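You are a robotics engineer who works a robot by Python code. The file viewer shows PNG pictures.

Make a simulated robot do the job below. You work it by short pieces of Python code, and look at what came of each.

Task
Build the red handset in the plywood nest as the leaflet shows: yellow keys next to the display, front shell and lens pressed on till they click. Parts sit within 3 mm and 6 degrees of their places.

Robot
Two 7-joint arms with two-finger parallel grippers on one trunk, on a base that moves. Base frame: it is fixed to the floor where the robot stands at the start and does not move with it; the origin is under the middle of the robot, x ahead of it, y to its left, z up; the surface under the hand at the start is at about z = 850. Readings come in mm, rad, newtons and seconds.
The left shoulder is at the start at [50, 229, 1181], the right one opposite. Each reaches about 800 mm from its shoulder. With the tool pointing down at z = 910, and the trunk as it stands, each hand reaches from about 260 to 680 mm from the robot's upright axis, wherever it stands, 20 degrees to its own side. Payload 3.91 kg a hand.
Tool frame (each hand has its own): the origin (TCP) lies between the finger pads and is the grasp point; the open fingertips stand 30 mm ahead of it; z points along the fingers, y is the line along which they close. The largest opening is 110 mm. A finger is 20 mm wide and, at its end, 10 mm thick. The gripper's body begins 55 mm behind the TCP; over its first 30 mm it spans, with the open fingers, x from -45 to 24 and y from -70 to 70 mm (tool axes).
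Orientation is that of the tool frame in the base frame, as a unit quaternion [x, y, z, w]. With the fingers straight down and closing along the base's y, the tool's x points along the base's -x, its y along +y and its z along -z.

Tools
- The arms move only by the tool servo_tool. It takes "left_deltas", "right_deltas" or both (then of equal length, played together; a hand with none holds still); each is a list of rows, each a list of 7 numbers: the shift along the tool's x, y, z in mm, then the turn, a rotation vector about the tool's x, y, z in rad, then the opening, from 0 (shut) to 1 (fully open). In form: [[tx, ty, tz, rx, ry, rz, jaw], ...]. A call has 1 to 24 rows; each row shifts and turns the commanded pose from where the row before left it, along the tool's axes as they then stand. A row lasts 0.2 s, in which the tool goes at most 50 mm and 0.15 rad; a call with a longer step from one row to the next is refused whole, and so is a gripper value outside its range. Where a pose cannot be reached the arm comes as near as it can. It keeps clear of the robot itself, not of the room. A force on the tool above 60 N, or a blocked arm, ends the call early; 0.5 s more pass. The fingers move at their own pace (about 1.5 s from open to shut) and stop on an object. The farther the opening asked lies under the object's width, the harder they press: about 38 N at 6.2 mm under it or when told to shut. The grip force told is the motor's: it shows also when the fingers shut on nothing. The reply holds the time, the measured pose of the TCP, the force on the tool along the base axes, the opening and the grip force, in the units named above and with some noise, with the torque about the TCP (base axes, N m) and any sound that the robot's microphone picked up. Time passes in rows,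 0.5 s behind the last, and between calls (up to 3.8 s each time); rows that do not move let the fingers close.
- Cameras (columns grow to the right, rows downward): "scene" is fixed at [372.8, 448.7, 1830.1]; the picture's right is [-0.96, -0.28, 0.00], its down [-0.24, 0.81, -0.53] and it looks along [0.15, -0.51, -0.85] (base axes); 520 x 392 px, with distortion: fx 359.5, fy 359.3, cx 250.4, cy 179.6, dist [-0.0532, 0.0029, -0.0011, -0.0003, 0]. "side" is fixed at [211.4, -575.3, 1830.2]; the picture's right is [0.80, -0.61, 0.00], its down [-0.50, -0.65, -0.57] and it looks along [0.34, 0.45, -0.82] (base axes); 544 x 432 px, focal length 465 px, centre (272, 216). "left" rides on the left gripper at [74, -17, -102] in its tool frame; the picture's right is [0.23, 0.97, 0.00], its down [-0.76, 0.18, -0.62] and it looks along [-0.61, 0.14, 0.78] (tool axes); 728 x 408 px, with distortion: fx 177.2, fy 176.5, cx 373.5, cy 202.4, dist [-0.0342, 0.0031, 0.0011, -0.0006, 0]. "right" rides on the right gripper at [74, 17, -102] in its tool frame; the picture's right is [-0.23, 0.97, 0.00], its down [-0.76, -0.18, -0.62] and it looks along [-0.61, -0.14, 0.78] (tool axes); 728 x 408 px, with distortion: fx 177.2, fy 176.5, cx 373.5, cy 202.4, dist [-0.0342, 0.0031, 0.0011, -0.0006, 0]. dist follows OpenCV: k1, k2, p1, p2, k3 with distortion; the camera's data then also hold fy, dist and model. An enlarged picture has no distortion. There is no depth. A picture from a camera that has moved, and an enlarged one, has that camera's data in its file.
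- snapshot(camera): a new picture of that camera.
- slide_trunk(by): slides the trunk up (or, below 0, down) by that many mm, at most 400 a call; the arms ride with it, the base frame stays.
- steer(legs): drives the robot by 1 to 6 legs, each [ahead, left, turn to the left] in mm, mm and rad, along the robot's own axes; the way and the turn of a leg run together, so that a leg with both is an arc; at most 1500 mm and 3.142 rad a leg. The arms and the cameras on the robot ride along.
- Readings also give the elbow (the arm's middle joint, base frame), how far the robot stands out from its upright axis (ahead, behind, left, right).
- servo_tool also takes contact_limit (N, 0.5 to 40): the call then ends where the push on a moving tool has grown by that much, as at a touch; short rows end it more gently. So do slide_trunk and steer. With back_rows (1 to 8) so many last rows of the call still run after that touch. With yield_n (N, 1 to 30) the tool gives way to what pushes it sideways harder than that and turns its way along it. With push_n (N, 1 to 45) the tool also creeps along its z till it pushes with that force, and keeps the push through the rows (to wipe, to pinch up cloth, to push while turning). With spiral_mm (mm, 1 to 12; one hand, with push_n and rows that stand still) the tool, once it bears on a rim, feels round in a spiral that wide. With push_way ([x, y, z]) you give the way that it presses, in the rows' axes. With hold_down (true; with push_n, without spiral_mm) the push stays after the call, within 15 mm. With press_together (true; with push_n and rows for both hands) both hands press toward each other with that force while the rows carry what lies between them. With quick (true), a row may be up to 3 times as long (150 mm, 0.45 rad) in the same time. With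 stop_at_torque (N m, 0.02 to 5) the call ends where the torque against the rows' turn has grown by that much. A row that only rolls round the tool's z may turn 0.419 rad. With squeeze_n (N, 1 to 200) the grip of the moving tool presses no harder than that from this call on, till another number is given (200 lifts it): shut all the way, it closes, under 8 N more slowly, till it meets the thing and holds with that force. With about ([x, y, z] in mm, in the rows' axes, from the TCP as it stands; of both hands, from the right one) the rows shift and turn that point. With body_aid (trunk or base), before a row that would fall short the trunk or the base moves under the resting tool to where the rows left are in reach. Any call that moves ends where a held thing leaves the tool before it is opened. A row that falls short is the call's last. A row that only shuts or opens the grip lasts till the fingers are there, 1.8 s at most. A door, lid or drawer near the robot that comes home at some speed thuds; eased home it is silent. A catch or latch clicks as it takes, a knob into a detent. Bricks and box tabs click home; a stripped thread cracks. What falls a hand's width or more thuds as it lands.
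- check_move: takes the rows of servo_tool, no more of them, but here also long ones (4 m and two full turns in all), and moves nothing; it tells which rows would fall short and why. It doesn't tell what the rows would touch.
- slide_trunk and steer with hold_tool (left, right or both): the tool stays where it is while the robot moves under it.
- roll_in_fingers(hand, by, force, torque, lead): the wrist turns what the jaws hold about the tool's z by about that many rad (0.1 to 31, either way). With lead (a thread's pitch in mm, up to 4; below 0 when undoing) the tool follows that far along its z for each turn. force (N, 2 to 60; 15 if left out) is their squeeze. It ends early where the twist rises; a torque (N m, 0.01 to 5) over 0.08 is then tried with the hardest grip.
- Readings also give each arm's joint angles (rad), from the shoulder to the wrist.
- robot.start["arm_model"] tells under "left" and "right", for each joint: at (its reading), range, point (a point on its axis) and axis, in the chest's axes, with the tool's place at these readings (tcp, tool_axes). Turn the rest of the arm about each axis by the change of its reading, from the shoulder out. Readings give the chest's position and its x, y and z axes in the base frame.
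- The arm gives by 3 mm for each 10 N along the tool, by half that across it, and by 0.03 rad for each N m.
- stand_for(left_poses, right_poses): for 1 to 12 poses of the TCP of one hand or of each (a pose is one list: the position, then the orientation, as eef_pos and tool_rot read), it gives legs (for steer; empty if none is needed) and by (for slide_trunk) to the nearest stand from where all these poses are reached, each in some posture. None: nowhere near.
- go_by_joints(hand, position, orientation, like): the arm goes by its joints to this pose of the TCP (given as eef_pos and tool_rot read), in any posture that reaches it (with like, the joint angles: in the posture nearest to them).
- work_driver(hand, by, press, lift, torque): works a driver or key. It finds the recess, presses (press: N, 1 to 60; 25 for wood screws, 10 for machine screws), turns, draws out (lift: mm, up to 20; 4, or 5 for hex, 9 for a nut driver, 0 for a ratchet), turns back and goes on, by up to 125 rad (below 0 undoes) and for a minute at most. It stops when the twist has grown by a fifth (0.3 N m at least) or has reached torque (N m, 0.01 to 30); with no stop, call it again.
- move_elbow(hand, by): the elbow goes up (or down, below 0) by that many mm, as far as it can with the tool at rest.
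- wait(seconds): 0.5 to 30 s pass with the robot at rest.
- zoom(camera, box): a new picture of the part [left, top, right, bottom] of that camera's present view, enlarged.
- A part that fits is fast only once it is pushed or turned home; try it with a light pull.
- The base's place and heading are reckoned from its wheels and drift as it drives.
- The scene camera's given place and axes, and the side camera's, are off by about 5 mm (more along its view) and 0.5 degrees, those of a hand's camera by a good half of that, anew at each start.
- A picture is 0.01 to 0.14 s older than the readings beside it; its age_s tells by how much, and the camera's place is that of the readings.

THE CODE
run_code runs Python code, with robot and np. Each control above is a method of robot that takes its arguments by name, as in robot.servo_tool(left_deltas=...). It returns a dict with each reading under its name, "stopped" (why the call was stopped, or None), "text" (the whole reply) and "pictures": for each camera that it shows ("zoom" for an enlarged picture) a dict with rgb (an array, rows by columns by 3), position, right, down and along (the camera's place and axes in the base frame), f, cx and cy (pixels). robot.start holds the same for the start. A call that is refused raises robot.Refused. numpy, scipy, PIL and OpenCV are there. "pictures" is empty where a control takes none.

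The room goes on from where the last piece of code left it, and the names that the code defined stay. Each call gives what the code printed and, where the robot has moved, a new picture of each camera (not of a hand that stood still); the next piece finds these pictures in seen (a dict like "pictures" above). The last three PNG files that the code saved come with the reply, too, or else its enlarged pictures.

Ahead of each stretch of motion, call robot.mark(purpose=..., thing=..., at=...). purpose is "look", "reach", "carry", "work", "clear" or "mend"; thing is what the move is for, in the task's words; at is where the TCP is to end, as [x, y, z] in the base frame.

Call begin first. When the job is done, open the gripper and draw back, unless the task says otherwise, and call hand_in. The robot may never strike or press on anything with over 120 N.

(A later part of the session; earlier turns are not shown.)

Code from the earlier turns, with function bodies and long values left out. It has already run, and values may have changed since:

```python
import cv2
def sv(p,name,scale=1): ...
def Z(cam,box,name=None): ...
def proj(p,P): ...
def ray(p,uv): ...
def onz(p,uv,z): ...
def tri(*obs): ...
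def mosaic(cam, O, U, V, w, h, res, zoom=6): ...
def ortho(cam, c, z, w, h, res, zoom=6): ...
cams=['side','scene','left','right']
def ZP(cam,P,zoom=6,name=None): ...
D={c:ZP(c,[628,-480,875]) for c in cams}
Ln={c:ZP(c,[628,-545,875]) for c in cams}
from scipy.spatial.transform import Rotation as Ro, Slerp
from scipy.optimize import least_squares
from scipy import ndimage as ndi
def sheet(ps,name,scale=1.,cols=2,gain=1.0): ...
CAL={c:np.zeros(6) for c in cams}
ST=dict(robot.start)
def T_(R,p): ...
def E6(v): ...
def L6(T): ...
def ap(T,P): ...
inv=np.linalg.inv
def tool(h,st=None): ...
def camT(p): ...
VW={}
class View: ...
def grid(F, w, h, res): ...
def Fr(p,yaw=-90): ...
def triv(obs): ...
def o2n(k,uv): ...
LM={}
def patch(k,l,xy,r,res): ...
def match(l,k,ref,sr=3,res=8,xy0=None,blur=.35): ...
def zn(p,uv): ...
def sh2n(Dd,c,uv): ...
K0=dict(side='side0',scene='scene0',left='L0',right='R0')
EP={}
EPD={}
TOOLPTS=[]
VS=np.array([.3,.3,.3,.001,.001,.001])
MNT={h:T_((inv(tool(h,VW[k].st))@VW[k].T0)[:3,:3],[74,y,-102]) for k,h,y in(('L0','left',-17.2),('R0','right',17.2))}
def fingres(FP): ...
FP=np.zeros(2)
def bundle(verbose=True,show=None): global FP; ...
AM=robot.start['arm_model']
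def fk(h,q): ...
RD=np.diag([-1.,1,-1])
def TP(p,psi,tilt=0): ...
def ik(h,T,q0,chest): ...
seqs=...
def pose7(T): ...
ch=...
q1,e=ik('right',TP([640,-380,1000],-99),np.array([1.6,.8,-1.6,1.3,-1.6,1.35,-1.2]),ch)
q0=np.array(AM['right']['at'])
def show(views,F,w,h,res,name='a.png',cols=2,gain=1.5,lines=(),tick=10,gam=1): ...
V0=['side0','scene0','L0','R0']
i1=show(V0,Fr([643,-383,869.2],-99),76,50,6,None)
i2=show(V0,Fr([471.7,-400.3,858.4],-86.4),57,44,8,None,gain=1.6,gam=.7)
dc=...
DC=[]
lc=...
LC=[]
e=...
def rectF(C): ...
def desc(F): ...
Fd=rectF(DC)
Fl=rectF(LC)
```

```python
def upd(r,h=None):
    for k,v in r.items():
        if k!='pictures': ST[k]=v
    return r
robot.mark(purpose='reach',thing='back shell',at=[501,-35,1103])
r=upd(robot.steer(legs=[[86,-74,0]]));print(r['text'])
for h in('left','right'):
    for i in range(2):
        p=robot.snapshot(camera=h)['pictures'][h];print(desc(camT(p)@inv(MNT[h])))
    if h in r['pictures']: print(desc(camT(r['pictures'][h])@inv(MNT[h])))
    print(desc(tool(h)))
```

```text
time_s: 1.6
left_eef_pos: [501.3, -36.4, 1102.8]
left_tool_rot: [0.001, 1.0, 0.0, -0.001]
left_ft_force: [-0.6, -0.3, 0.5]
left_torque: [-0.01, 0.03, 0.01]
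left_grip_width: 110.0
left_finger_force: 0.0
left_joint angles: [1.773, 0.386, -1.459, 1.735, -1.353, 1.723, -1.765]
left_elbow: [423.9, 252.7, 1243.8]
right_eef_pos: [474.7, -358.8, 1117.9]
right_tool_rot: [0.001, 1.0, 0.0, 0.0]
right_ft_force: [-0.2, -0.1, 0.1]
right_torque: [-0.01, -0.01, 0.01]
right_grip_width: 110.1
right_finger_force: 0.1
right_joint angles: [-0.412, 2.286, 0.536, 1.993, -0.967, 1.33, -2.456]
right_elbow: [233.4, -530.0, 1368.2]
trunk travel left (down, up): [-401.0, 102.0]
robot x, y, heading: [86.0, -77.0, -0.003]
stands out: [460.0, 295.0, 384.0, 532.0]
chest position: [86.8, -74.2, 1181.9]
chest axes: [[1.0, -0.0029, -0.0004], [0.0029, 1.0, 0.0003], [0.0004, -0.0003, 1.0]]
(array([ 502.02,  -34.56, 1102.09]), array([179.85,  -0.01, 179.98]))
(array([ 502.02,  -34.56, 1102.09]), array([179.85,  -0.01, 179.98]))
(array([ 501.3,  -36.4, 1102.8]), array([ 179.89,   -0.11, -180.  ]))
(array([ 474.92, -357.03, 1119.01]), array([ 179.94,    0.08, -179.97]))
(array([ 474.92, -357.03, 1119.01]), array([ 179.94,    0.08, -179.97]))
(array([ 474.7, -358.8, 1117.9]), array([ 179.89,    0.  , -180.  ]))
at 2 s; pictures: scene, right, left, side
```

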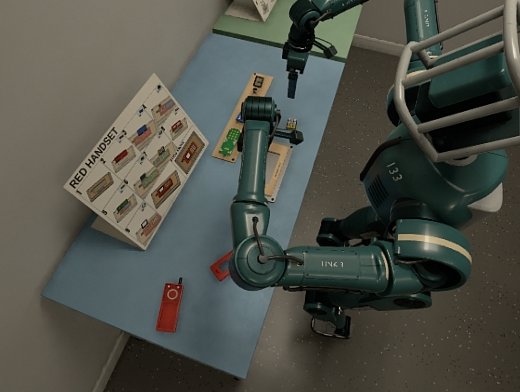

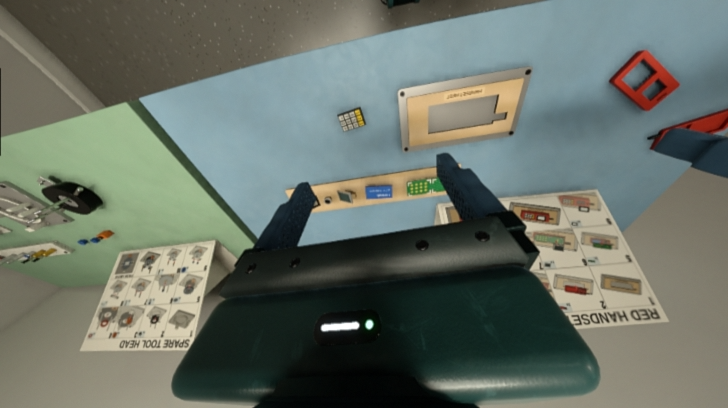

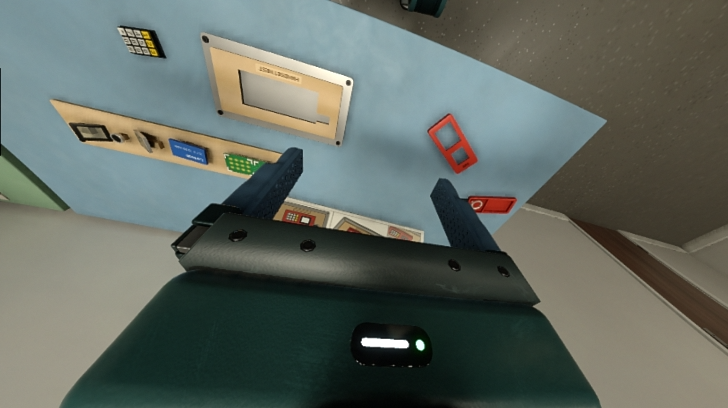

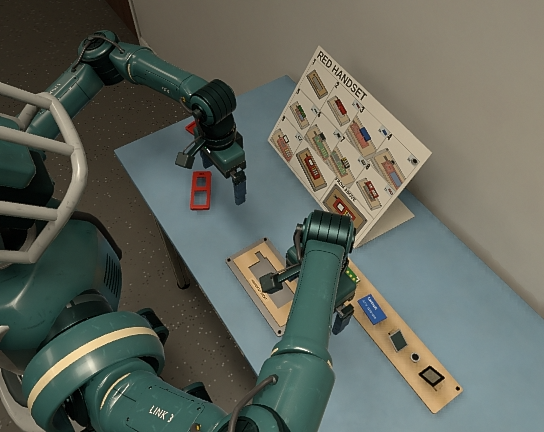

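```python
for k in V0: EP[k]='e0'
FN0=Fr([505,-195,861.6],-92.5)
for n,p in dict(H=(-29.5,-32.5),S=(-7,-32.8),T=(24,-33)).items():
    X=ap(FN0,[*p,0]);l=dict(X=X,r=4.5,R=FN0[:3,:3],obs={'L0':VW['L0'].n(X)});l['obs']['R0'],c=match(l,'R0','L0');LM['t'+n]=l
def link(k,sr=6,names=None,thr=.88):
    got=[]
    for n,l in LM.items():
        if (names and n not in names) or l.get('gone'): continue
        v=VW[k];q=ap(inv(v.T()),l['X'])
        if q[2]<20 or abs(q[0]/q[2])>2.2 or abs(q[1]/q[2])>1.15: continue
        if v.at(l['X'][None]).max()==0: continue
        d=lambda j:(VW[j].T()[:3,3]-l['X'])/np.linalg.norm(VW[j].T()[:3,3]-l['X'])
        refs=[j for j in l['obs'] if j!=k];ref=max(refs,key=lambda j:d(j)@d(k)+.5*d(j)@l['R'][:,2])
        kw=dict(sr=30,res=1,blur=2) if 'floor' in l else dict(sr=max(sr,10),res=3,blur=.7) if n.startswith('leaf') else dict(sr=min(sr,5) if n.startswith('pad') else sr)
        xy,c=match(l,k,ref,xy0=v.n(l['X']),**kw)
        if c>thr: l['obs'][k]=xy;got.append(n)
        else: l['obs'].pop(k,None)
    print(k,got)
def lmpts():
    return np.array([l['X']+l['R']@[a*(l['r']+4),b*(l['r']+4),0] for l in LM.values() if not l.get('gone') for a in(-1,1) for b in(-1,1)])
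def newview(name,cam,pts=None,lm=True,box=None):
    v=View(name,cam,box)
    if cam in('side','scene'): EP[name]='e0';v.W=VW['side0'].W
    P=[lmpts()] if lm else []
    if pts is not None: P.append(np.reshape(pts,(-1,3)))
    if P:
        P=np.vstack(P);q=ap(inv(v.T()),P);P=P[(q[:,2]>15)&(np.hypot(q[:,0],q[:,1])<2.6*q[:,2])]
        if len(P): v.add(pts=P)
    if lm: link(name)
    return v
nestpts=grid(FN0,230,130,.1);strip=grid(Fr([645,-400,866],-93),420,70,.1)
newview('L1','left',np.vstack([nestpts.reshape(-1,3),strip.reshape(-1,3),grid(Fr([641,308,858],-79.5),160,80,.1).reshape(-1,3),grid(Fr([523,141,858.6],-125),140,66,.1).reshape(-1,3)]))
newview('R1','right',np.vstack([nestpts.reshape(-1,3),strip.reshape(-1,3)]))
newview('side1','side',nestpts,lm=False);link('side1',names=['hand','nest','tH','tS','tT'])
VS=np.array([.7,.7,.7,.001,.001,.001])
bundle()
def traj(T0,wps,jaw,vmax=45,wmax=.14,nmin=2,acc=18,n=None,blend=.5):
    # smooth path through waypoints (corners rounded); returns list of poses
    Ts=[T0]+list(wps);P=np.array([T[:3,3] for T in Ts]);Rs=Ro.from_matrix([T[:3,:3] for T in Ts])
    seg=np.array([max(np.linalg.norm(P[i+1]-P[i]),(Rs[i].inv()*Rs[i+1]).magnitude()*vmax/wmax,1e-3) for i in range(len(wps))]);s=np.r_[0,np.cumsum(seg)];L=s[-1]
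    if n is None:
        n=nmin
        while np.minimum(vmax,acc*np.minimum(np.arange(n)+.7,n-.5-np.arange(n))).sum()<L:n+=1
    v=np.minimum(vmax,acc*np.minimum(np.arange(n)+.7,n-.5-np.arange(n)));u=np.cumsum(v)/v.sum()*L;u[-1]=L
    sl=Slerp(s,Rs);lin=lambda x:np.array([np.interp(x,s,P[:,j]) for j in range(3)]);out=[]
    for x in u:
        p=lin(x)
        for i in range(1,len(Ts)-1):
            b=min(seg[i-1],seg[i])*blend
            if abs(x-s[i])<b: t=(x-s[i]+b)/(2*b);p=(1-t)**2*lin(s[i]-b)+2*t*(1-t)*P[i]+t*t*lin(s[i]+b)
        out.append(T_(sl(min(x,L)).as_matrix(),p))
    rows=[];Tp=T0;jw=np.broadcast_to(jaw,(n,)) if not callable(jaw) else [jaw((i+1)/n) for i in range(n)]
    for T,j in zip(out,jw): rows.append([float(a) for a in L6(inv(Tp)@T)]+[float(j)]);Tp=T
    return rows
def ttrue(k): return VW[k].W@VW[k].T0@E6(VW[k].d)@inv(MNT[VW[k].cam])
CMD={'left':ttrue('L1'),'right':ttrue('R1')}
print(desc(CMD['left']),desc(CMD['right']))
def longrows(T0,Ts,j=.6):
    o=[]
    for T in Ts:o.append(list(map(float,L6(inv(T0)@T)))+[j]);T0=T
    return o
print(robot.check_move(left_deltas=longrows(CMD['left'],[TP([641,308,930],100.5),TP([641,308,883],100.5),TP([641,308,950],100.5),TP([570,50,950],185),TP([508,-193,930],266.85),TP([508,-193,891],266.85)]))['text'])
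show(['side1','R1'],FN0,240,140,3.5)
```

```text
L1 ['pad11', 'pad13', 'pad22', 'pad41', 'pad43', 'lark', 'mah', 'k2', 'k0', 'grille', 'hand', 'nest', 'spk', 'tH', 'tS', 'tT']
R1 ['pad11', 'pad13', 'pad22', 'pad41', 'pad43', 'lark', 'mah', 'k2', 'k0', 'grille', 'hand', 'nest', 'spk', 'leaf0', 'leaf1', 'leaf2', 'leaf5', 'leaf6', 'tH', 'tS', 'tT']
side1 ['hand', 'nest', 'tH', 'tS', 'tT']
side [ 0.11 -1.74 -3.61 -1.57  2.61 -6.68] [1.55 1.37 1.51 1.46 1.52 1.25]
scene [-4.97 -3.44 -3.01 -5.36 -0.52  0.3 ] [1.66 1.29 1.6  1.32 1.67 1.33]
left [ 1.33  0.22  5.22 -0.9  -2.54  2.79] [0.25 0.31 0.89 1.78 1.44 1.03]
right [ 1.87 -1.75 -2.99 -1.22 -0.49  0.04] [0.27 0.31 0.94 1.78 1.45 1.04]
L0 17 rms 0.35 [-1.16  0.19  0.23 -0.11 -0.42 -0.03]
L1 16 rms 0.23 [ 0.7   0.68 -0.55 -0.16  0.09 -0.28]
R0 20 rms 0.33 [ 0.88 -0.56 -0.83 -0.94  0.22 -0.78]
R1 21 rms 0.24 [-0.71 -0.65  1.03  1.09 -0.17  0.25]
scene0 19 rms 0.30 [0. 0. 0. 0. 0. 0.]
side0 21 rms 0.30 [0. 0. 0. 0. 0. 0.]
side1 5 rms 0.21 [0. 0. 0. 0. 0. 0.]
{'e0': array([ 2.15 ,  0.099, -0.   ])} [-0.253  0.175] fing rms 0.43
(array([ 502.07,  -33.83, 1102.96]), array([179.86,  -0.  , 179.99])) (array([ 474.78, -357.75, 1117.71]), array([ 179.92,    0.02, -179.99]))
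every row is in reach
at 2 s; pictures: scene, side, a.png
```

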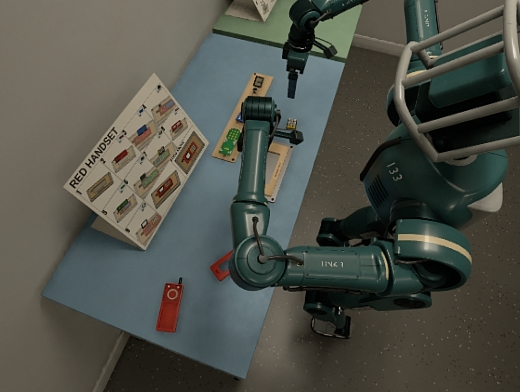

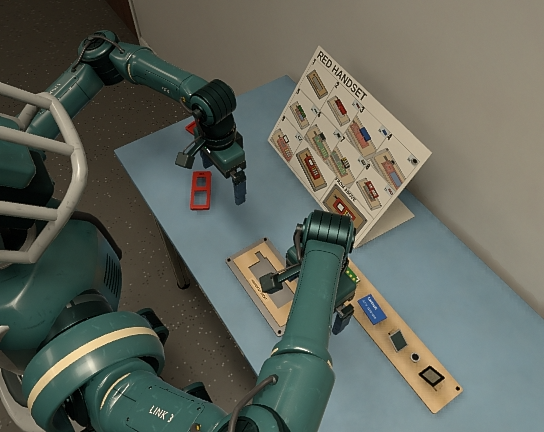

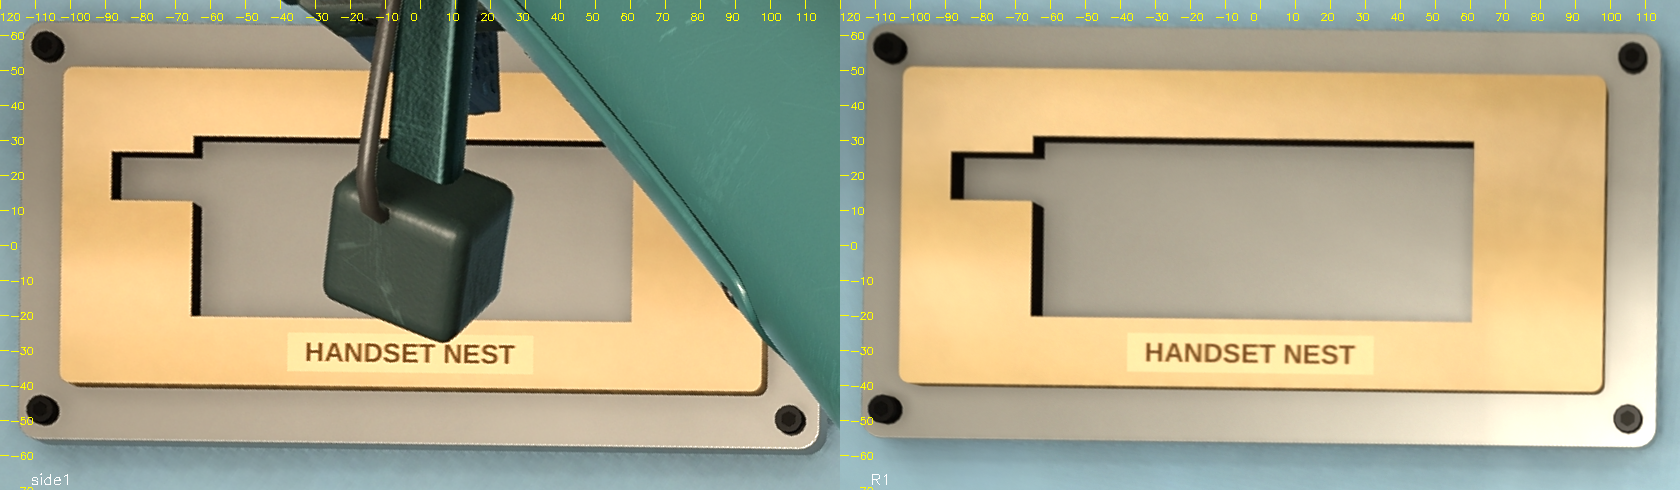

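```python
JAW={'left':1.,'right':1.}
LOG=[]
def rep(r,h):
    extra=[l for l in r['text'].split('\n') if not l.startswith(('left_','right_','time_s','trunk','robot x','stands','chest'))]
    print(h,'t',r['time_s'],'pos',r[h+'_eef_pos'],'cmd',CMD[h][:3,3].round(1),'F',r[h+'_ft_force'],'M',r[h+'_torque'],'w',r[h+'_grip_width'],'gf',r[h+'_finger_force'],'stop',r['stopped'],extra)
def run(h,rows,**kw):
    r=upd(robot.servo_tool(**{h+'_deltas':rows},**kw))
    for row in rows: CMD[h]=CMD[h]@E6(row[:6])
    JAW[h]=rows[-1][6]
    if r['stopped'] or 'push_n' in kw: CMD[h]=T_(CMD[h][:3,:3],r[h+'_eef_pos'])
    LOG.append((h,CMD[h].copy(),{k:v for k,v in r.items() if k!='pictures'}));rep(r,h);return r
def go(h,wps,jaw=None,tk={},**kw):
    if isinstance(wps,np.ndarray): wps=[wps]
    rows=traj(CMD[h],wps,JAW[h] if jaw is None else jaw,**tk)
    while rows:
        r=run(h,rows[:24],**kw);rows=rows[24:]
        if r['stopped']: break
    return r
def mark(p,t,T): robot.mark(purpose=p,thing=t,at=[float(round(a,1)) for a in (T[:3,3] if np.ndim(T)==2 else T)])
mark('reach','back shell',[643.5,307,883])
r=go('left',[TP([643.5,307,1000],100.8),TP([643.5,307,920],100.8)],jaw=.6);print(r['text'],list(r['pictures']))
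FB0=Fr([643.5,307,858],100.8)
v=newview('L2','left',np.vstack([grid(FB0,180,90,.15).reshape(-1,3),ap(CMD['left'],[[x,y,z] for x in(-10,10) for y in(-33,33) for z in (30,15,0)])]))
bundle(show=['L1','L2'])
print(desc(ttrue('L2')))
show(['L2'],FB0,170,80,10,gain=1.8)
```

```text
left t 5.4 pos [642.8, 305.9, 917.9] cmd [643.5 307.  920. ] F [0.1, 0.0, -0.2] M [-0.03, 0.01, 0.0] w 66.4 gf 0.1 stop None ["left joints allow a turn about the tool's z of: [1.92, -4.014]"]
time_s: 5.4
left_eef_pos: [642.8, 305.9, 917.9]
left_tool_rot: [0.769, -0.639, 0.001, 0.001]
left_ft_force: [0.1, 0.0, -0.2]
left_torque: [-0.03, 0.01, 0.0]
left_grip_width: 66.4
left_finger_force: 0.1
left_joint angles: [1.463, 0.859, -1.628, 1.155, -1.578, 1.414, -1.082]
left_elbow: [353.7, 373.8, 1155.4]
right_eef_pos: [474.7, -358.7, 1118.3]
right_tool_rot: [0.001, 1.0, 0.0, 0.0]
right_ft_force: [-0.4, 0.1, 0.3]
right_torque: [-0.02, -0.04, -0.01]
right_grip_width: 110.1
right_finger_force: 0.1
right_joint angles: [-0.41, 2.286, 0.538, 1.991, -0.963, 1.333, -2.457]
right_elbow: [235.1, -530.5, 1365.9]
left joints allow a turn about the tool's z of: [1.92, -4.014]
trunk travel left (down, up): [-401.0, 102.0]
robot x, y, heading: [86.3, -77.3, -0.003]
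stands out: [615.0, 295.0, 511.0, 531.0]
chest position: [86.4, -74.5, 1179.9]
chest axes: [[1.0, -0.0029, 0.0], [0.0029, 1.0, 0.0], [0.0, 0.0, 1.0]] []
L2 ['grille']
side [-0.04 -2.08 -3.02 -1.73  2.33 -6.95] [1.48 1.36 1.21 1.45 1.42 1.24]
scene [-4.35 -3.73 -2.35 -5.37 -0.69 -0.07] [1.62 1.22 1.24 1.25 1.66 1.27]
left [ 1.27  0.25  4.83 -1.   -2.19  2.45] [0.24 0.29 0.77 1.76 1.35 1.01]
right [ 1.86 -1.68 -3.42 -1.17 -0.31 -0.3 ] [0.26 0.29 0.83 1.74 1.38 1.02]
L1 16 rms 0.23 [ 0.59  0.41 -0.88 -0.03  0.12 -0.4 ]
L2 1 rms 0.03 [-0.54 -0.34  0.31  0.02 -0.22 -0.21]
{'e0': array([ 1.901, -0.19 , -0.   ])} [-0.226  0.324] fing rms 0.51
(array([642.62, 306.52, 917.7 ]), array([ -79.31,   -0.03, -180.  ]))
at 5 s; pictures: scene, left, side
```

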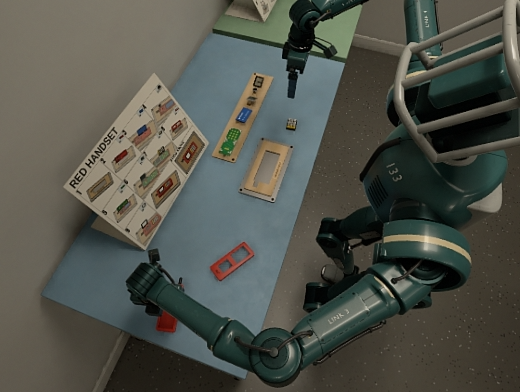

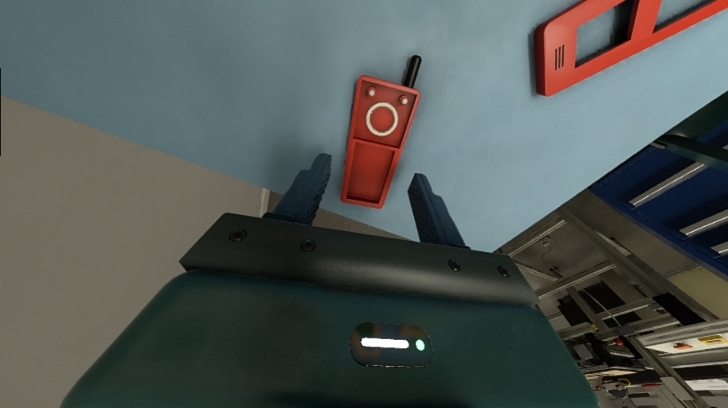

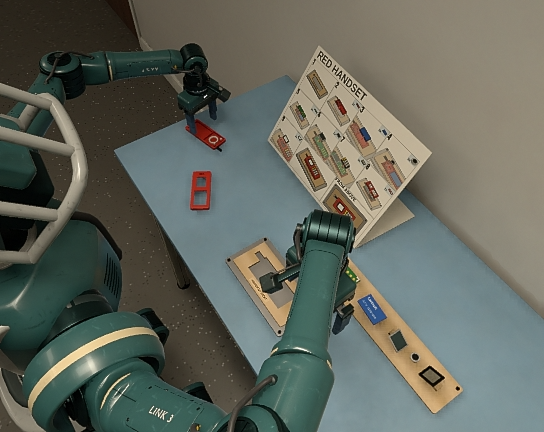

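```python
newview('scene2','scene',nestpts,lm=False);link('scene2',names=['hand','nest','tH','tS','tT'])
isred=lambda c:(c[...,0]>1.7*c[...,1])&(c[...,0]>60)
iswood=lambda c:(c[...,0]>1.25*c[...,2])&(c[...,0]<1.6*c[...,1])&(c[...,0]>85)
iswhite=lambda c:(c.min(-1)>85)&(c.max(-1)<1.45*c.min(-1))
isblue=lambda c:(c[...,2]>1.8*c[...,0])&(c[...,2]>70)
isgreen=lambda c:(c[...,1]>1.6*c[...,0])&(c[...,1]>1.4*c[...,2])&(c[...,1]>45)
isgold=lambda c:(c[...,0]>1.8*c[...,2])&(c[...,0]<1.6*c[...,1])&(c[...,0]>90)
isdark=lambda c:c.max(-1)<70
anyc=lambda c:c.max(-1)>0
def seg(A,B,n,col,step=2.):
    A=np.array(A,float);B=np.array(B,float);m=max(2,int(np.linalg.norm(B-A)/step));t=(B-A)/np.linalg.norm(B-A)
    return [(A+(B-A)*s,t,np.array(n,float),col) for s in (np.arange(m)+.5)/m]
def rect(x0,x1,y0,y1,z,col,out=1,tr=1.5,sides='lrbt',step=2.):
    E=[]
    if 'l' in sides:E+=seg([x0,y0+tr,z],[x0,y1-tr,z],[-out,0,0],col,step)
    if 'r' in sides:E+=seg([x1,y0+tr,z],[x1,y1-tr,z],[out,0,0],col,step)
    if 'b' in sides:E+=seg([x0+tr,y0,z],[x1-tr,y0,z],[0,-out,0],col,step)
    if 't' in sides:E+=seg([x0+tr,y1,z],[x1-tr,y1,z],[0,out,0],col,step)
    return E
def circ(x,y,z,r,col,out=1,m=24):
    return [(np.array([x+r*np.cos(a),y+r*np.sin(a),z]),np.array([-np.sin(a),np.cos(a),0]),out*np.array([np.cos(a),np.sin(a),0]),col) for a in np.arange(m)*2*np.pi/m]
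def edges(k,F,E,sr=1.5,gmin=25,far=False):
    # returns list of (index, xy, offset along normal)
    v=VW[k];P=ap(F,[e[0] for e in E]);t=np.array([e[1] for e in E])@F[:3,:3].T;n=np.array([e[2] for e in E])@F[:3,:3].T
    st=.05;s=np.arange(-sr-1,sr+1.001,st);Q=P[:,None,None]+s[None,:,None,None]*n[:,None,None]+np.linspace(-.5,.5,5)[None,None,:,None]*t[:,None,None]
    C=v.at(Q).mean(2);G=np.linalg.norm(ndi.gaussian_filter1d(C,3,axis=1,order=1),axis=2)/st;o=[];cp=v.T()[:3,3]
    for i in range(len(E)):
        if C[i].max(-1).min()==0: continue
        if (far or len(E[i])>4) and (cp-P[i])@n[i]>0: continue
        g=G[i];pk=[j for j in range(20,len(s)-20) if g[j]>=g[j-1] and g[j]>g[j+1] and g[j]>gmin and E[i][3](C[i,j-10])]
        if not pk: continue
        gm=max(g[j] for j in pk);j=[j for j in pk if g[j]>.5*gm][0];d=s[j]+st*.5*(g[j-1]-g[j+1])/(g[j-1]-2*g[j]+g[j+1])
        o.append((i,v.n(P[i]+d*n[i]),d))
    return o
def FAR(E): return [e+(1,) for e in E]
def eres(k,F,E,o,dP=None):
    T=inv(F)@VW[k].T();I=[a[0] for a in o];d=np.c_[np.array([a[1] for a in o]),np.ones(len(o))]@T[:3,:3].T
    P=np.array([E[i][0] for i in I]);t=np.array([E[i][1] for i in I])
    if dP is not None:P=P+dP[I]
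    m=np.cross(d,t);m/=np.linalg.norm(m,axis=1,keepdims=True);return ((T[:3,3]-P)*m).sum(1)
def fit(views,F,groups,sig=(5,5,5,1e-5,1e-5,.1),free=(),srs=(2.,1.,.7),gmin=25,rel=None,verbose=True):
    # groups: dict name->edge list ; free: list of (group,'n'|'x'|'y'|'z') ; rel: view->pre-transform (part in hand)
    E=[e for g in groups.values() for e in g];gid=np.array([n for n,g in groups.items() for e in g]);N=np.array([e[2] for e in E])
    B=[(gid==g)[:,None]*(N if a=='n' else N*[1,0,0] if a=='l' else N*[0,1,0] if a=='w' else np.eye(3)['xyz'.index(a)]) for g,a in free];x=np.zeros(6+len(free));sig=np.array(sig,float)
    pre=lambda k:np.eye(4) if rel is None else rel[k]
    dP=lambda x:sum([b*a for b,a in zip(B,x[6:])],np.zeros_like(N))
    for sr in srs:
        E2=[(e[0]+d,)+e[1:] for e,d in zip(E,dP(x))]
        O={k:edges(k,pre(k)@F@E6(x[:6]),E2,sr,gmin) for k in views};O={k:o for k,o in O.items() if len(o)>2}
        def f(x):
            r=np.concatenate([eres(k,pre(k)@F@E6(x[:6]),E,o,dP(x)) for k,o in O.items()])/(.15*sr)
            return np.r_[np.sign(r)*np.sqrt(np.log1p(r*r)),x[:6]/sig,x[6:]/5]
        s=least_squares(f,x,x_scale=np.r_[1,1,1,.01,.01,.01,np.ones(len(free))]);x=s.x
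    Fn=F@E6(x[:6])
    if verbose: print(desc(Fn),{g+'.'+a:round(float(v),2) for (g,a),v in zip(free,x[6:])},{k:(len(o),round(float(np.median(abs(eres(k,pre(k)@Fn,E,o,dP(x))))),2)) for k,o in O.items()})
    return Fn
bundle(False)
VA=['side0','scene0','L0','R0','L1','R1','side1','scene2']
NEST={'p':rect(-63.1,63.1,-25.7,25.7,0,iswood,-1,sides='rbt')+seg([-63.1,-24,0],[-63.1,5,0],[1,0,0],iswood)}
FN=fit(VA,Fr([509.6,-193.2,860.5],-93.15),NEST,free=[('p','l'),('p','w')])
FRONT={'d':rect(-42.3,-8.1,-13,13,0,isred,-1),'k':rect(4.3,51.8,-16.7,16.7,0,isred,-1),'o':FAR(rect(-62,62,-24.7,24.7,-.4,isred,1,tr=6))}
FF=fit(VA[:6],Fr([523.4,139.3,858],-125),FRONT,free=[(g,a) for g in'dko' for a in 'lw']+[('d','x'),('k','x'),('o','z')])
BACK={'o':FAR(rect(-62,62,-24.7,24.7,-.4,isred,1,tr=6)),'bay':rect(-11,55,-18.8,18.8,0,isred,-1),'top':rect(-59,-13.5,-22,22,0,isred,-1),'ro':FAR(circ(-34.5,0,-3,13.5,iswhite)),'ri':FAR(circ(-34.5,0,-3,10.8,iswhite,-1))}
FB=fit(VA[:6],Fr([643.5,307,858.5],100.8),BACK,free=[(g,a) for g in('o','bay','top') for a in 'lw']+[('bay','x'),('top','x')]+[(g,a) for g in('ro','ri') for a in 'nxz'],gmin=15)
print({n:LM[n]['X'] for n in('hand','nest','grille','k2','pad22')})
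show(['L2'],FB,170,70,10,gain=1.8,cols=1)
```

```text
scene2 ['hand', 'nest', 'tH', 'tS', 'tT']
(array([ 508.74, -193.51,  863.48]), array([-93.24,  -0.  ,  -0.  ])) {'p.l': 0.31, 'p.w': -0.05} {'side0': (71, 0.01), 'scene0': (74, 0.03), 'L0': (160, 0.02), 'R0': (140, 0.03), 'L1': (160, 0.05), 'R1': (160, 0.03), 'side1': (125, 0.01), 'scene2': (150, 0.05)}
(array([522.89, 137.6 , 859.81]), array([-125.15,    0.  ,   -0.  ])) {'d.l': 0.14, 'd.w': 0.05, 'k.l': 0.06, 'k.w': 0.04, 'o.l': -0.21, 'o.w': 0.09, 'd.x': 0.1, 'k.x': -0.14, 'o.z': 0.08} {'side0': (200, 0.09), 'scene0': (200, 0.03), 'L0': (200, 0.03), 'R0': (200, 0.05), 'L1': (200, 0.04), 'R1': (193, 0.04)}
(array([643.04, 305.26, 858.3 ]), array([100.84,   0.  ,   0.  ])) {'o.l': -0.03, 'o.w': 0.26, 'bay.l': 0.2, 'bay.w': 0.01, 'top.l': -1.32, 'top.w': 0.02, 'bay.x': -0.03, 'top.x': 1.35, 'ro.n': -0.11, 'ro.x': 0.44, 'ro.z': 0.52, 'ri.n': 0.3, 'ri.x': 0.48, 'ri.z': -0.0} {'side0': (276, 0.05), 'scene0': (263, 0.06), 'L0': (115, 0.08), 'R0': (244, 0.05), 'L1': (228, 0.06), 'R1': (24, 0.11)}
{'hand': array([ 473.506, -178.278,  863.731]), 'nest': array([ 472.047, -211.76 ,  863.72 ]), 'grille': array([553.144, 179.434, 860.022]), 'k2': array([ 471.79 , -383.253,  860.41 ]), 'pad22': array([ 653.692, -280.731,  867.242])}
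at 5 s; pictures: a.png
```

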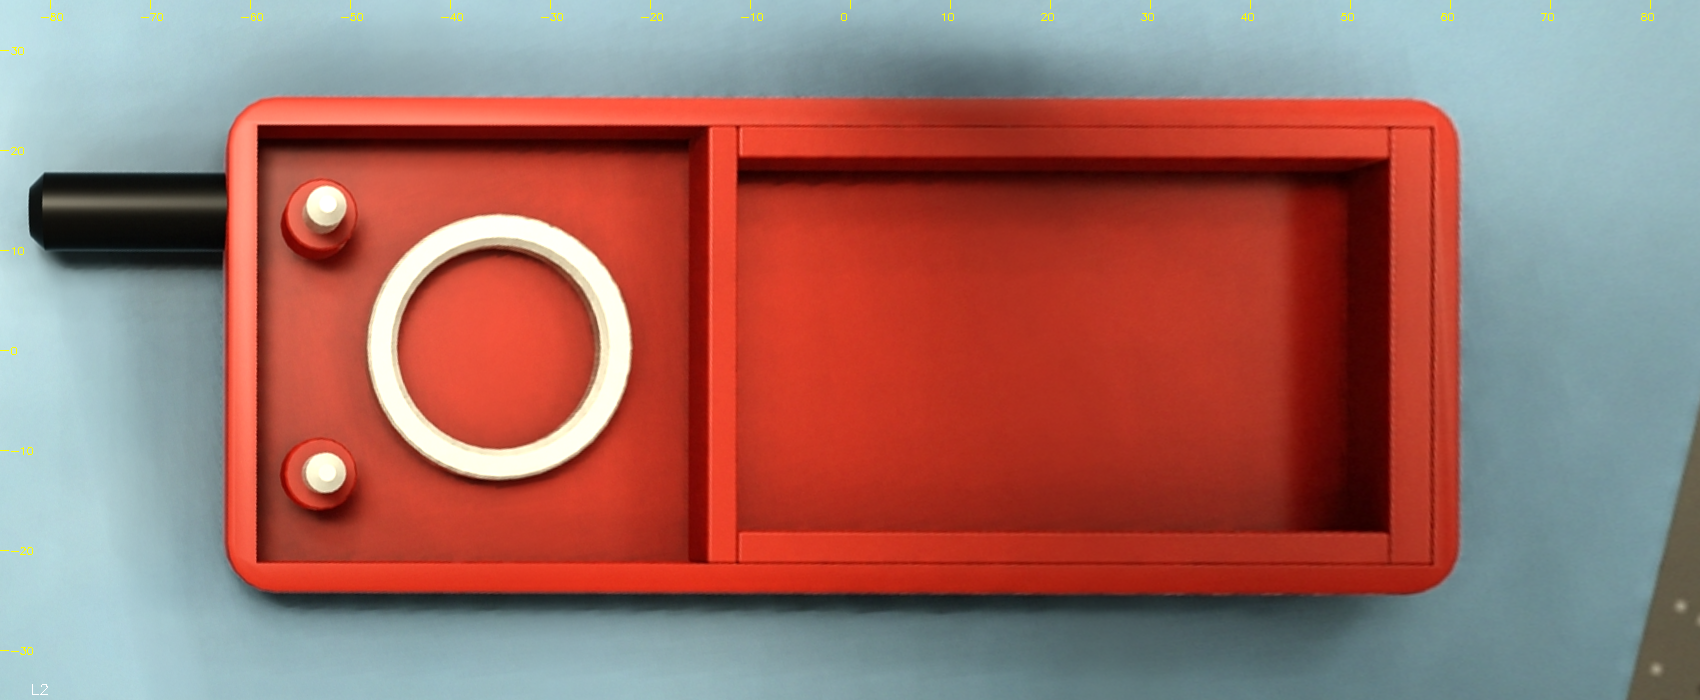

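```python
def fingE(w):
    E=[]
    for s in(-1,1):
        E+=seg([-8,s*(w/2+.1),30],[8,s*(w/2+.1),30],[0,0,1],isdark,1.)
    return E
def showfing(k,name='a.png'):
    h=VW[k].cam;w=VW[k].st[h+'_grip_width'];ims=[]
    for sgn in(-1,1):
        F=ttrue(k)@T_(np.array([[1,0,0],[0,0,1],[0,-1,0.]]),[0,(w/2+.3+FP[1])*sgn,22]);im=np.clip(VW[k].at(grid(F,40,36,15))*2.5,0,255).astype(np.uint8).copy()
        cv2.rectangle(im,(150,0),(450,390),(255,255,0),1);ims.append(im)
    sheet(ims,name)
showfing('L2')
BACK={'o':FAR(rect(-62,62,-24.9,24.9,-.4,isred,1,tr=6)),'bay':rect(-11.2,55.2,-18.8,18.8,0,isred,-1),'top':rect(-59,-13.8,-21.9,21.9,0,isred,-1),'ro':FAR(circ(-34.2,0,-2.8,13.4,iswhite)),'ri':FAR(circ(-34.2,0,-2.8,11,iswhite,-1))}
F2=fit(['L2'],FB,BACK,sig=(5,5,5,.01,.01,.1),free=[(g,a) for g in('bay','top') for a in 'lwx']+[(g,a) for g in('ro','ri') for a in 'nx'],gmin=15)
print(desc(inv(ttrue('L2'))@F2))
F3=fit(VA[:5],FB,BACK,sig=(5,5,5,.01,.01,.1),free=[(g,a) for g in('bay','top') for a in 'lwx']+[(g,a) for g in('ro','ri') for a in 'nx'],gmin=15)
fit(VA,FN,NEST,sig=(5,5,5,.01,.01,.1),free=[('p','l'),('p','w')])
# heights: floor of nest, bottom of shells
NB={'b':rect(-63.4,63.4,-25.65,25.65,-6,isdark,-1,sides='rt')+seg([-63.4,-24,-6],[-63.4,5,-6],[1,0,0],isdark)}
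fit(['L0','L1','R0','R1','scene2'],FN,NB,sig=[1e-5]*6,free=[('b','z')],srs=(1.,.7))
for F,vs,sd in((FB,['side0','L0','R0','L1'],'lt'),(FF,['side0','R0','R1'],'r')):
    fit(vs,F,{'b':rect(-62,62,-24.9,24.9,-10,isred,1,tr=8,sides=sd)},sig=[1e-5]*6,free=[('b','z')],gmin=10)
show(['L1','R0'],FB@T_(Ro.from_euler('x',90,degrees=True).as_matrix(),[0,24.9,-5]),180,30,9,'b.png',cols=1,gain=2,tick=5)
```

```text
(array([642.57, 304.78, 857.88]), array([100.74,  -0.01,  -0.23])) {'bay.l': 0.38, 'bay.w': -0.05, 'bay.x': -0.08, 'top.l': -0.06, 'top.w': -0.09, 'top.x': 0.15, 'ro.n': 0.07, 'ro.x': 0.18, 'ri.n': 0.63, 'ri.x': -0.49} {'L2': (332, 0.02)}
(array([ 1.66,  0.37, 59.83]), array([179.95,   0.05, 179.78]))
(array([643.07, 305.41, 858.28]), array([100.76,   0.14,   0.04])) {'bay.l': 0.35, 'bay.w': 0.02, 'bay.x': -0.13, 'top.l': -0.06, 'top.w': -0.09, 'top.x': -0.11, 'ro.n': 0.1, 'ro.x': 0.08, 'ri.n': 0.36, 'ri.x': -0.03} {'side0': (276, 0.05), 'scene0': (276, 0.06), 'L0': (118, 0.09), 'R0': (247, 0.07), 'L1': (228, 0.05)}
(array([ 508.75, -193.51,  863.45]), array([-93.26,  -0.08,  -0.11])) {'p.l': 0.3, 'p.w': -0.07} {'side0': (71, 0.01), 'scene0': (74, 0.03), 'L0': (160, 0.02), 'R0': (140, 0.03), 'L1': (160, 0.04), 'R1': (160, 0.03), 'side1': (125, 0.01), 'scene2': (150, 0.04)}
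(array([ 508.74, -193.51,  863.48]), array([-93.24,  -0.  ,   0.  ])) {'b.z': 0.59} {'L0': (60, 0.11), 'L1': (61, 0.05), 'R0': (52, 0.02), 'R1': (61, 0.02), 'scene2': (60, 0.07)}
(array([643.04, 305.26, 858.3 ]), array([100.84,   0.  ,   0.  ])) {'b.z': 4.47} {'side0': (22, 0.3), 'R0': (20, 0.33), 'L1': (28, 0.18)}
Traceback (most recent call last):
  File "code16", line 22, in <module>
    fit(vs,F,{'b':rect(-62,62,-24.9,24.9,-10,isred,1,tr=8,sides=sd)},sig=[1e-5]*6,free=[('b','z')],gmin=10)
    ~~~^^^^^^^^^^^^^^^^^^^^^^^^^^^^^^^^^^^^^^^^^^^^^^^^^^^^^^^^^^^^^^^^^^^^^^^^^^^^^^^^^^^^^^^^^^^^^^^^^^^^
  File "code15", line 53, in fit
    s=least_squares(f,x,x_scale=np.r_[1,1,1,.01,.01,.01,np.ones(len(free))]);x=s.x
  File "code15", line 51, in f
    r=np.concatenate([eres(k,pre(k)@F@E6(x[:6]),E,o,dP(x)) for k,o in O.items()])/(.15*sr)
      ~~~~~~~~~~~~~~^^^^^^^^^^^^^^^^^^^^^^^^^^^^^^^^^^^^^^^^^^^^^^^^^^^^^^^^^^^^^
ValueError: need at least one array to concatenate
at 5 s; pictures: a.png
```

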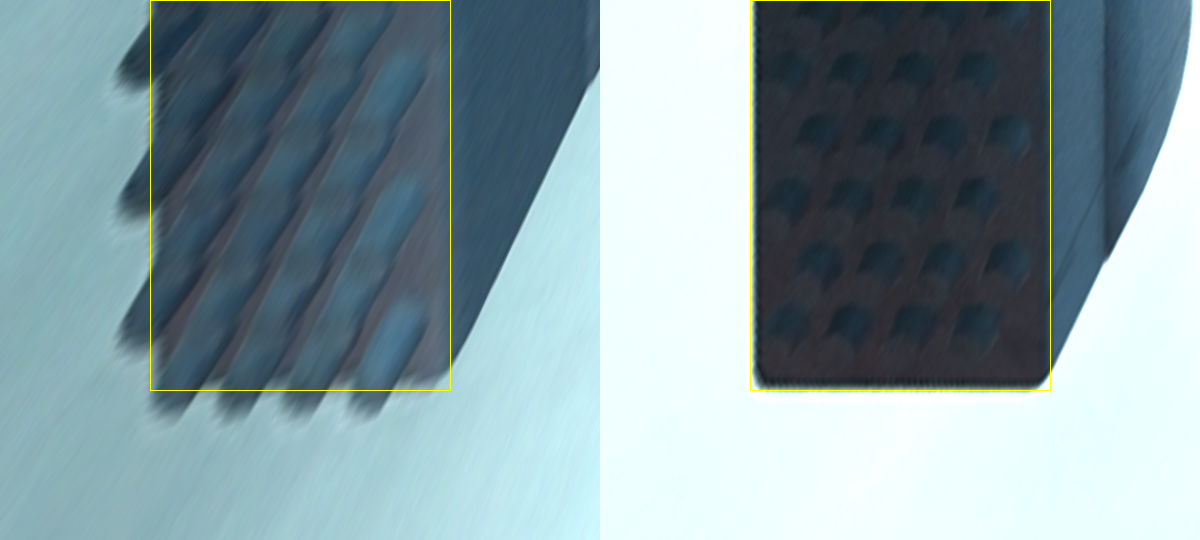

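```python
def sideF(F,p,yaw=0): return F@T_(Ro.from_euler('ZX',[yaw,90],degrees=True).as_matrix(),p)
i1=show(['L1','R0'],sideF(FB,[-35,24.9,-5]),110,20,15,None,gain=2,tick=5)
i2=show(['R1'],sideF(FF,[62,0,-5],90),110,20,15,None,gain=2,tick=5)
VW['L2'].add(pts=grid(FF,150,70,.2).reshape(-1,3))
i3=show(['L2'],sideF(FF,[-62,0,-5],90),110,20,15,None,gain=2,tick=5)
sheet(i1+i2+i3,'b.png',cols=1)
```

```text
at 5 s; pictures: b.png
```

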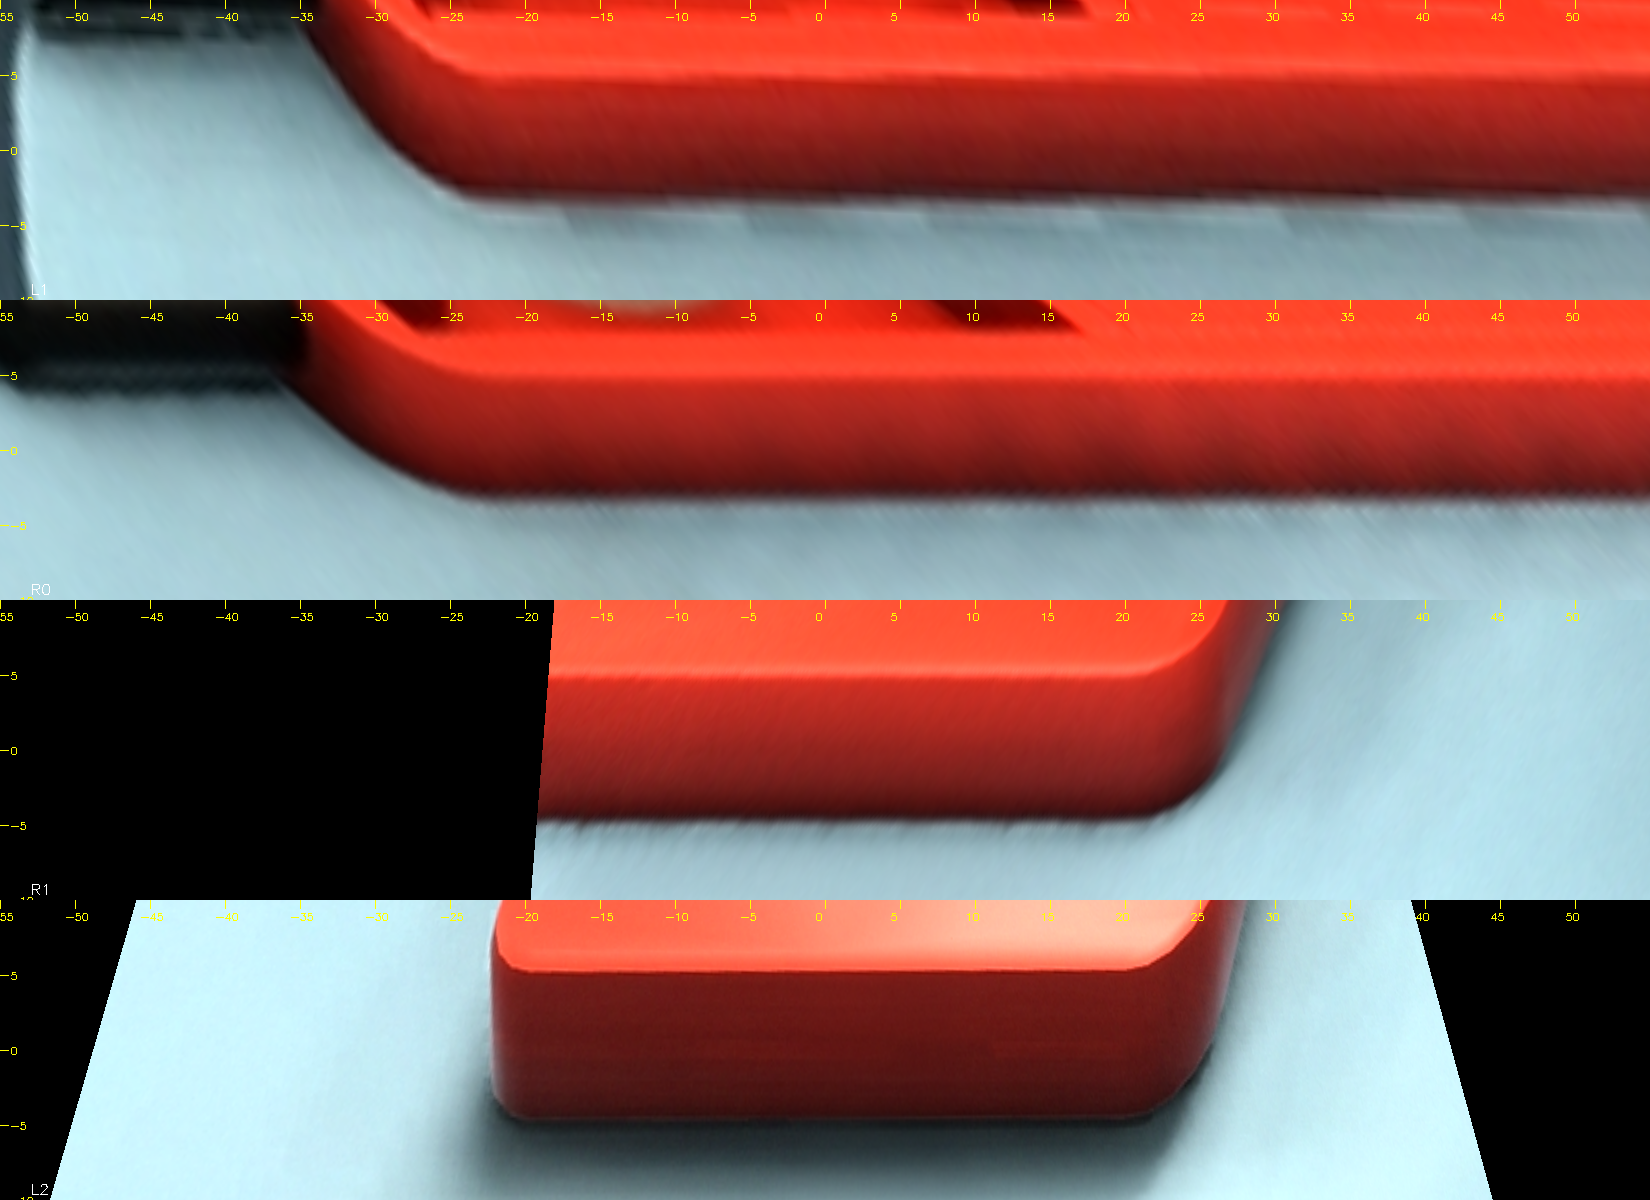

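```python
CMD['left']=ttrue('L2')
def G(F,depth,x=0,y=0):
    # tool pose gripping part frame F (top-centre) with fingertips 'depth' under its top; camera at the antenna end
    return F@T_(RD,[x,y,30-depth])
def lev(F): return Fr(F[:3,3],desc(F)[1][0])
Tg=G(lev(F2),4.8)
r=go('left',Tg,jaw=.56,tk=dict(acc=8))
r=run('left',[[0,0,0,0,0,0,0]],squeeze_n=20)
def inhandpts(h,L=140,W=70): return grid(CMD[h]@T_(RD,[0,0,27]),L,W,.15).reshape(-1,3)
newview('L3','left',np.vstack([inhandpts('left'),grid(FF,150,70,.2).reshape(-1,3)]))
BACK={'o':FAR(rect(-62,62,-24.9,24.9,-.4,isred,1,tr=6)),'bay':rect(-11.65,55.45,-18.8,18.8,0,isred,-1),'top':rect(-58.95,-13.85,-21.8,21.8,0,isred,-1),'ro':FAR(circ(-34.1,0,-2.8,13.5,iswhite))}
F=fit(['L3'],F2,BACK,sig=(5,5,5,.03,.03,.1),gmin=15,srs=(3,1.5,.7))
print(desc(inv(ttrue('L3'))@F))
```

```text
left t 6.7 pos [641.8, 304.2, 882.8] cmd [642.6 304.8 883.1] F [-0.1, -0.4, -0.5] M [0.0, 0.02, 0.01] w 61.4 gf 0.1 stop None ["left joints allow a turn about the tool's z of: [1.92, -4.014]"]
left t 7.6 pos [641.9, 304.0, 882.8] cmd [642.6 304.8 883.1] F [-0.1, 0.2, 0.7] M [0.02, -0.02, 0.05] w 49.1 gf 17.4 stop None ["left joints allow a turn about the tool's z of: [1.92, -4.014]"]
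L3 ['grille']
(array([642.51, 305.71, 858.06]), array([100.86,   1.09,   0.09])) {} {'L3': (300, 0.08)}
(array([ 0.19, -0.  , 24.71]), array([ 179.84,   -0.9 , -179.95]))
at 8 s; pictures: scene, left, side, 376_zoom.png, 377_zoom.png, 378_zoom.png
```

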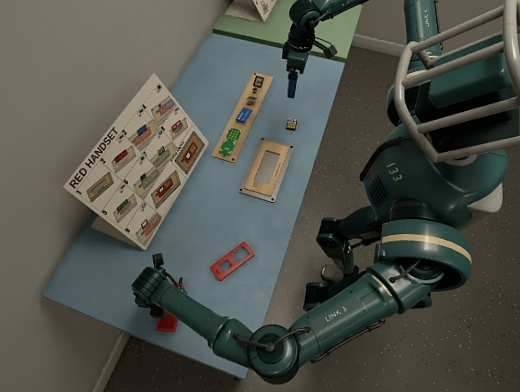

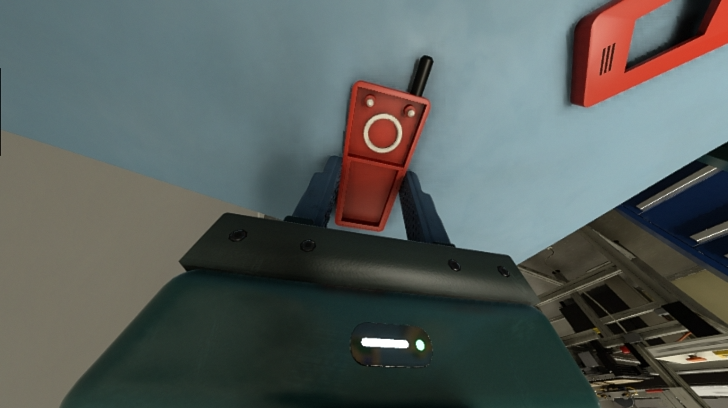

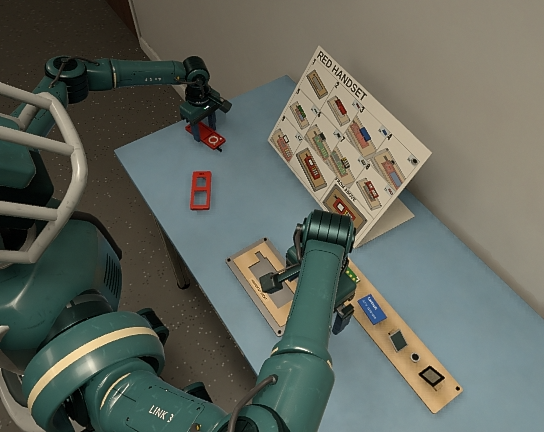

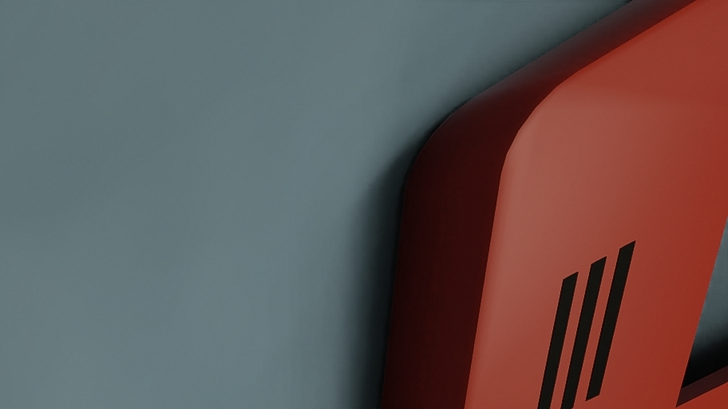

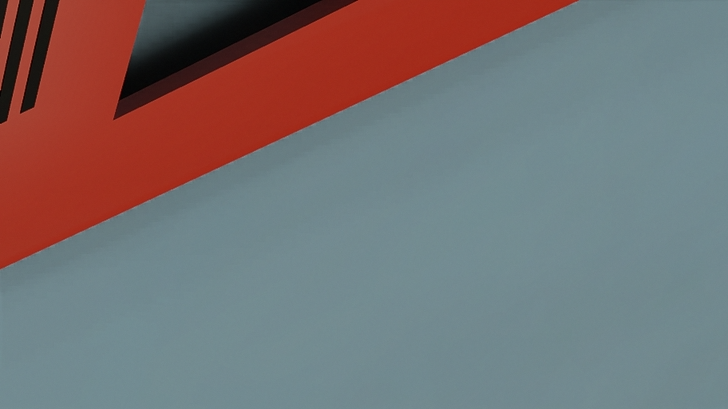

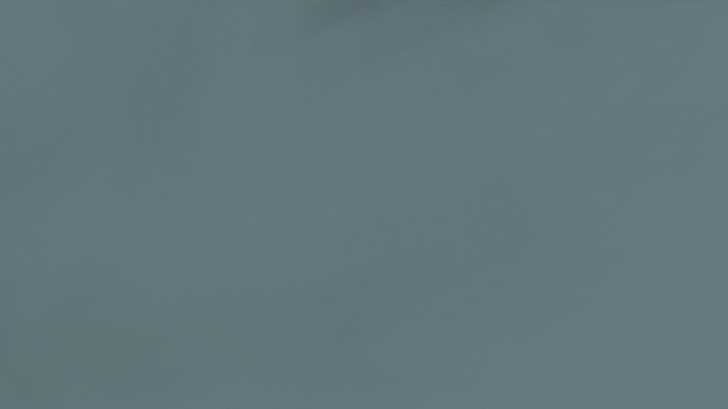

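```python
FBAT=Fr([644,-382.3,871.2],-99)
Tr=TP([644,-382.3,1020],-99)
mark('reach','battery',[644,-382.3,898])
r=upd(robot.go_by_joints(hand='right',position=pose7(Tr)[:3],orientation=pose7(Tr)[3:],like=[1.7,.8,-1.62,1.25,-1.5,1.6,-.9]));CMD['right']=Tr;rep(r,'right');print(r['right_joint angles'],r['left_eef_pos'],r['chest position'])
Tn=G(FN@T_(np.eye(3),[0,0,8.3+10]),5)
mark('carry','back shell',G(FN@T_(np.eye(3),[0,0,5]),5))
up=lambda T,d:T_(T[:3,:3],T[:3,3]+[0,0,d])
r=go('left',[up(CMD['left'],45),TP([575,60,945],185),up(Tn,30),Tn],jaw=0,tk=dict(acc=14))
print(r['left_joint angles'])
newview('L4','left',np.vstack([inhandpts('left'),grid(FN,220,110,.12).reshape(-1,3)]))
newview('R4','right',np.vstack([strip.reshape(-1,3)]))
bundle(show=['L2','L3','L4','R4'])
Fh=fit(['L4'],ttrue('L4')@T_(RD,[0,0,25]),BACK,sig=(5,5,5,.03,.03,.1),gmin=15,srs=(3,1.5,.7));print(desc(inv(ttrue('L4'))@Fh))
show(['L4'],FN,200,100,6,cols=1)
```

```text
right t 12.0 pos [645.2, -383.7, 1020.7] cmd [ 644.  -382.3 1020. ] F [-0.4, -0.8, 0.1] M [0.01, 0.04, -0.01] w 110.1 gf 0.0 stop None []
[1.653, 0.77, -1.607, 1.262, -1.518, 1.611, -0.925] [641.8, 304.1, 882.8] [87.1, -75.2, 1177.4]
left t 17.2 pos [510.4, -193.1, 933.7] cmd [ 509.1 -192.1  931.6] F [0.5, -0.1, -1.6] M [0.01, -0.03, 0.0] w 49.2 gf 17.4 stop None ["left joints allow a turn about the tool's z of: [5.76, 0.0]"]
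left t 17.9 pos [509.4, -194.4, 909.8] cmd [ 508.7 -193.5  906.8] F [-0.3, 0.5, -0.2] M [-0.01, -0.01, -0.01] w 49.2 gf 17.8 stop None ["left joints allow a turn about the tool's z of: [5.76, 0.0]"]
[1.408, -0.122, -1.653, 1.255, -1.703, 1.457, 2.902]
L4 ['conn', 'pad11', 'pad13', 'pad22', 'leaf4', 'tH']
R4 ['pad11', 'pad13', 'pad22', 'pad41', 'pad43', 'mah', 'k2', 'spk']
side [-1.09 -2.03 -4.12 -1.46  3.06 -6.9 ] [0.94 0.81 0.96 0.74 0.83 0.93]
scene [-3.96 -4.02 -3.25 -5.26 -0.71  0.44] [1.07 0.87 0.99 0.73 0.92 0.95]
left [ 1.37  0.34  3.69 -1.62 -2.84  2.77] [0.17 0.18 0.53 0.85 0.92 0.81]
right [ 1.88 -1.65 -4.58 -1.88 -0.36  0.05] [0.18 0.18 0.57 0.89 0.9  0.83]
L2 1 rms 0.03 [-0.57 -0.19  0.48 -0.05 -0.27 -0.17]
L3 1 rms 0.01 [ 0.26 -0.09 -0.45  0.09  0.17  0.02]
L4 6 rms 0.88 [-0.6  -0.12 -0.63  0.06 -0.27 -0.22]
R4 8 rms 0.40 [ 0.84 -0.37 -0.39  0.01  1.02 -0.56]
{'e0': array([ 1.987,  0.047, -0.001])} [-0.15   0.736] fing rms 0.60
(array([ 510.24, -193.53,  885.1 ]), array([-93.37,   0.07,  -0.33])) {} {'L4': (253, 0.04)}
(array([ 0.79, -0.16, 23.43]), array([179.98,  -0.4 , 179.67]))
at 18 s; pictures: scene, right, left, side, a.png
```

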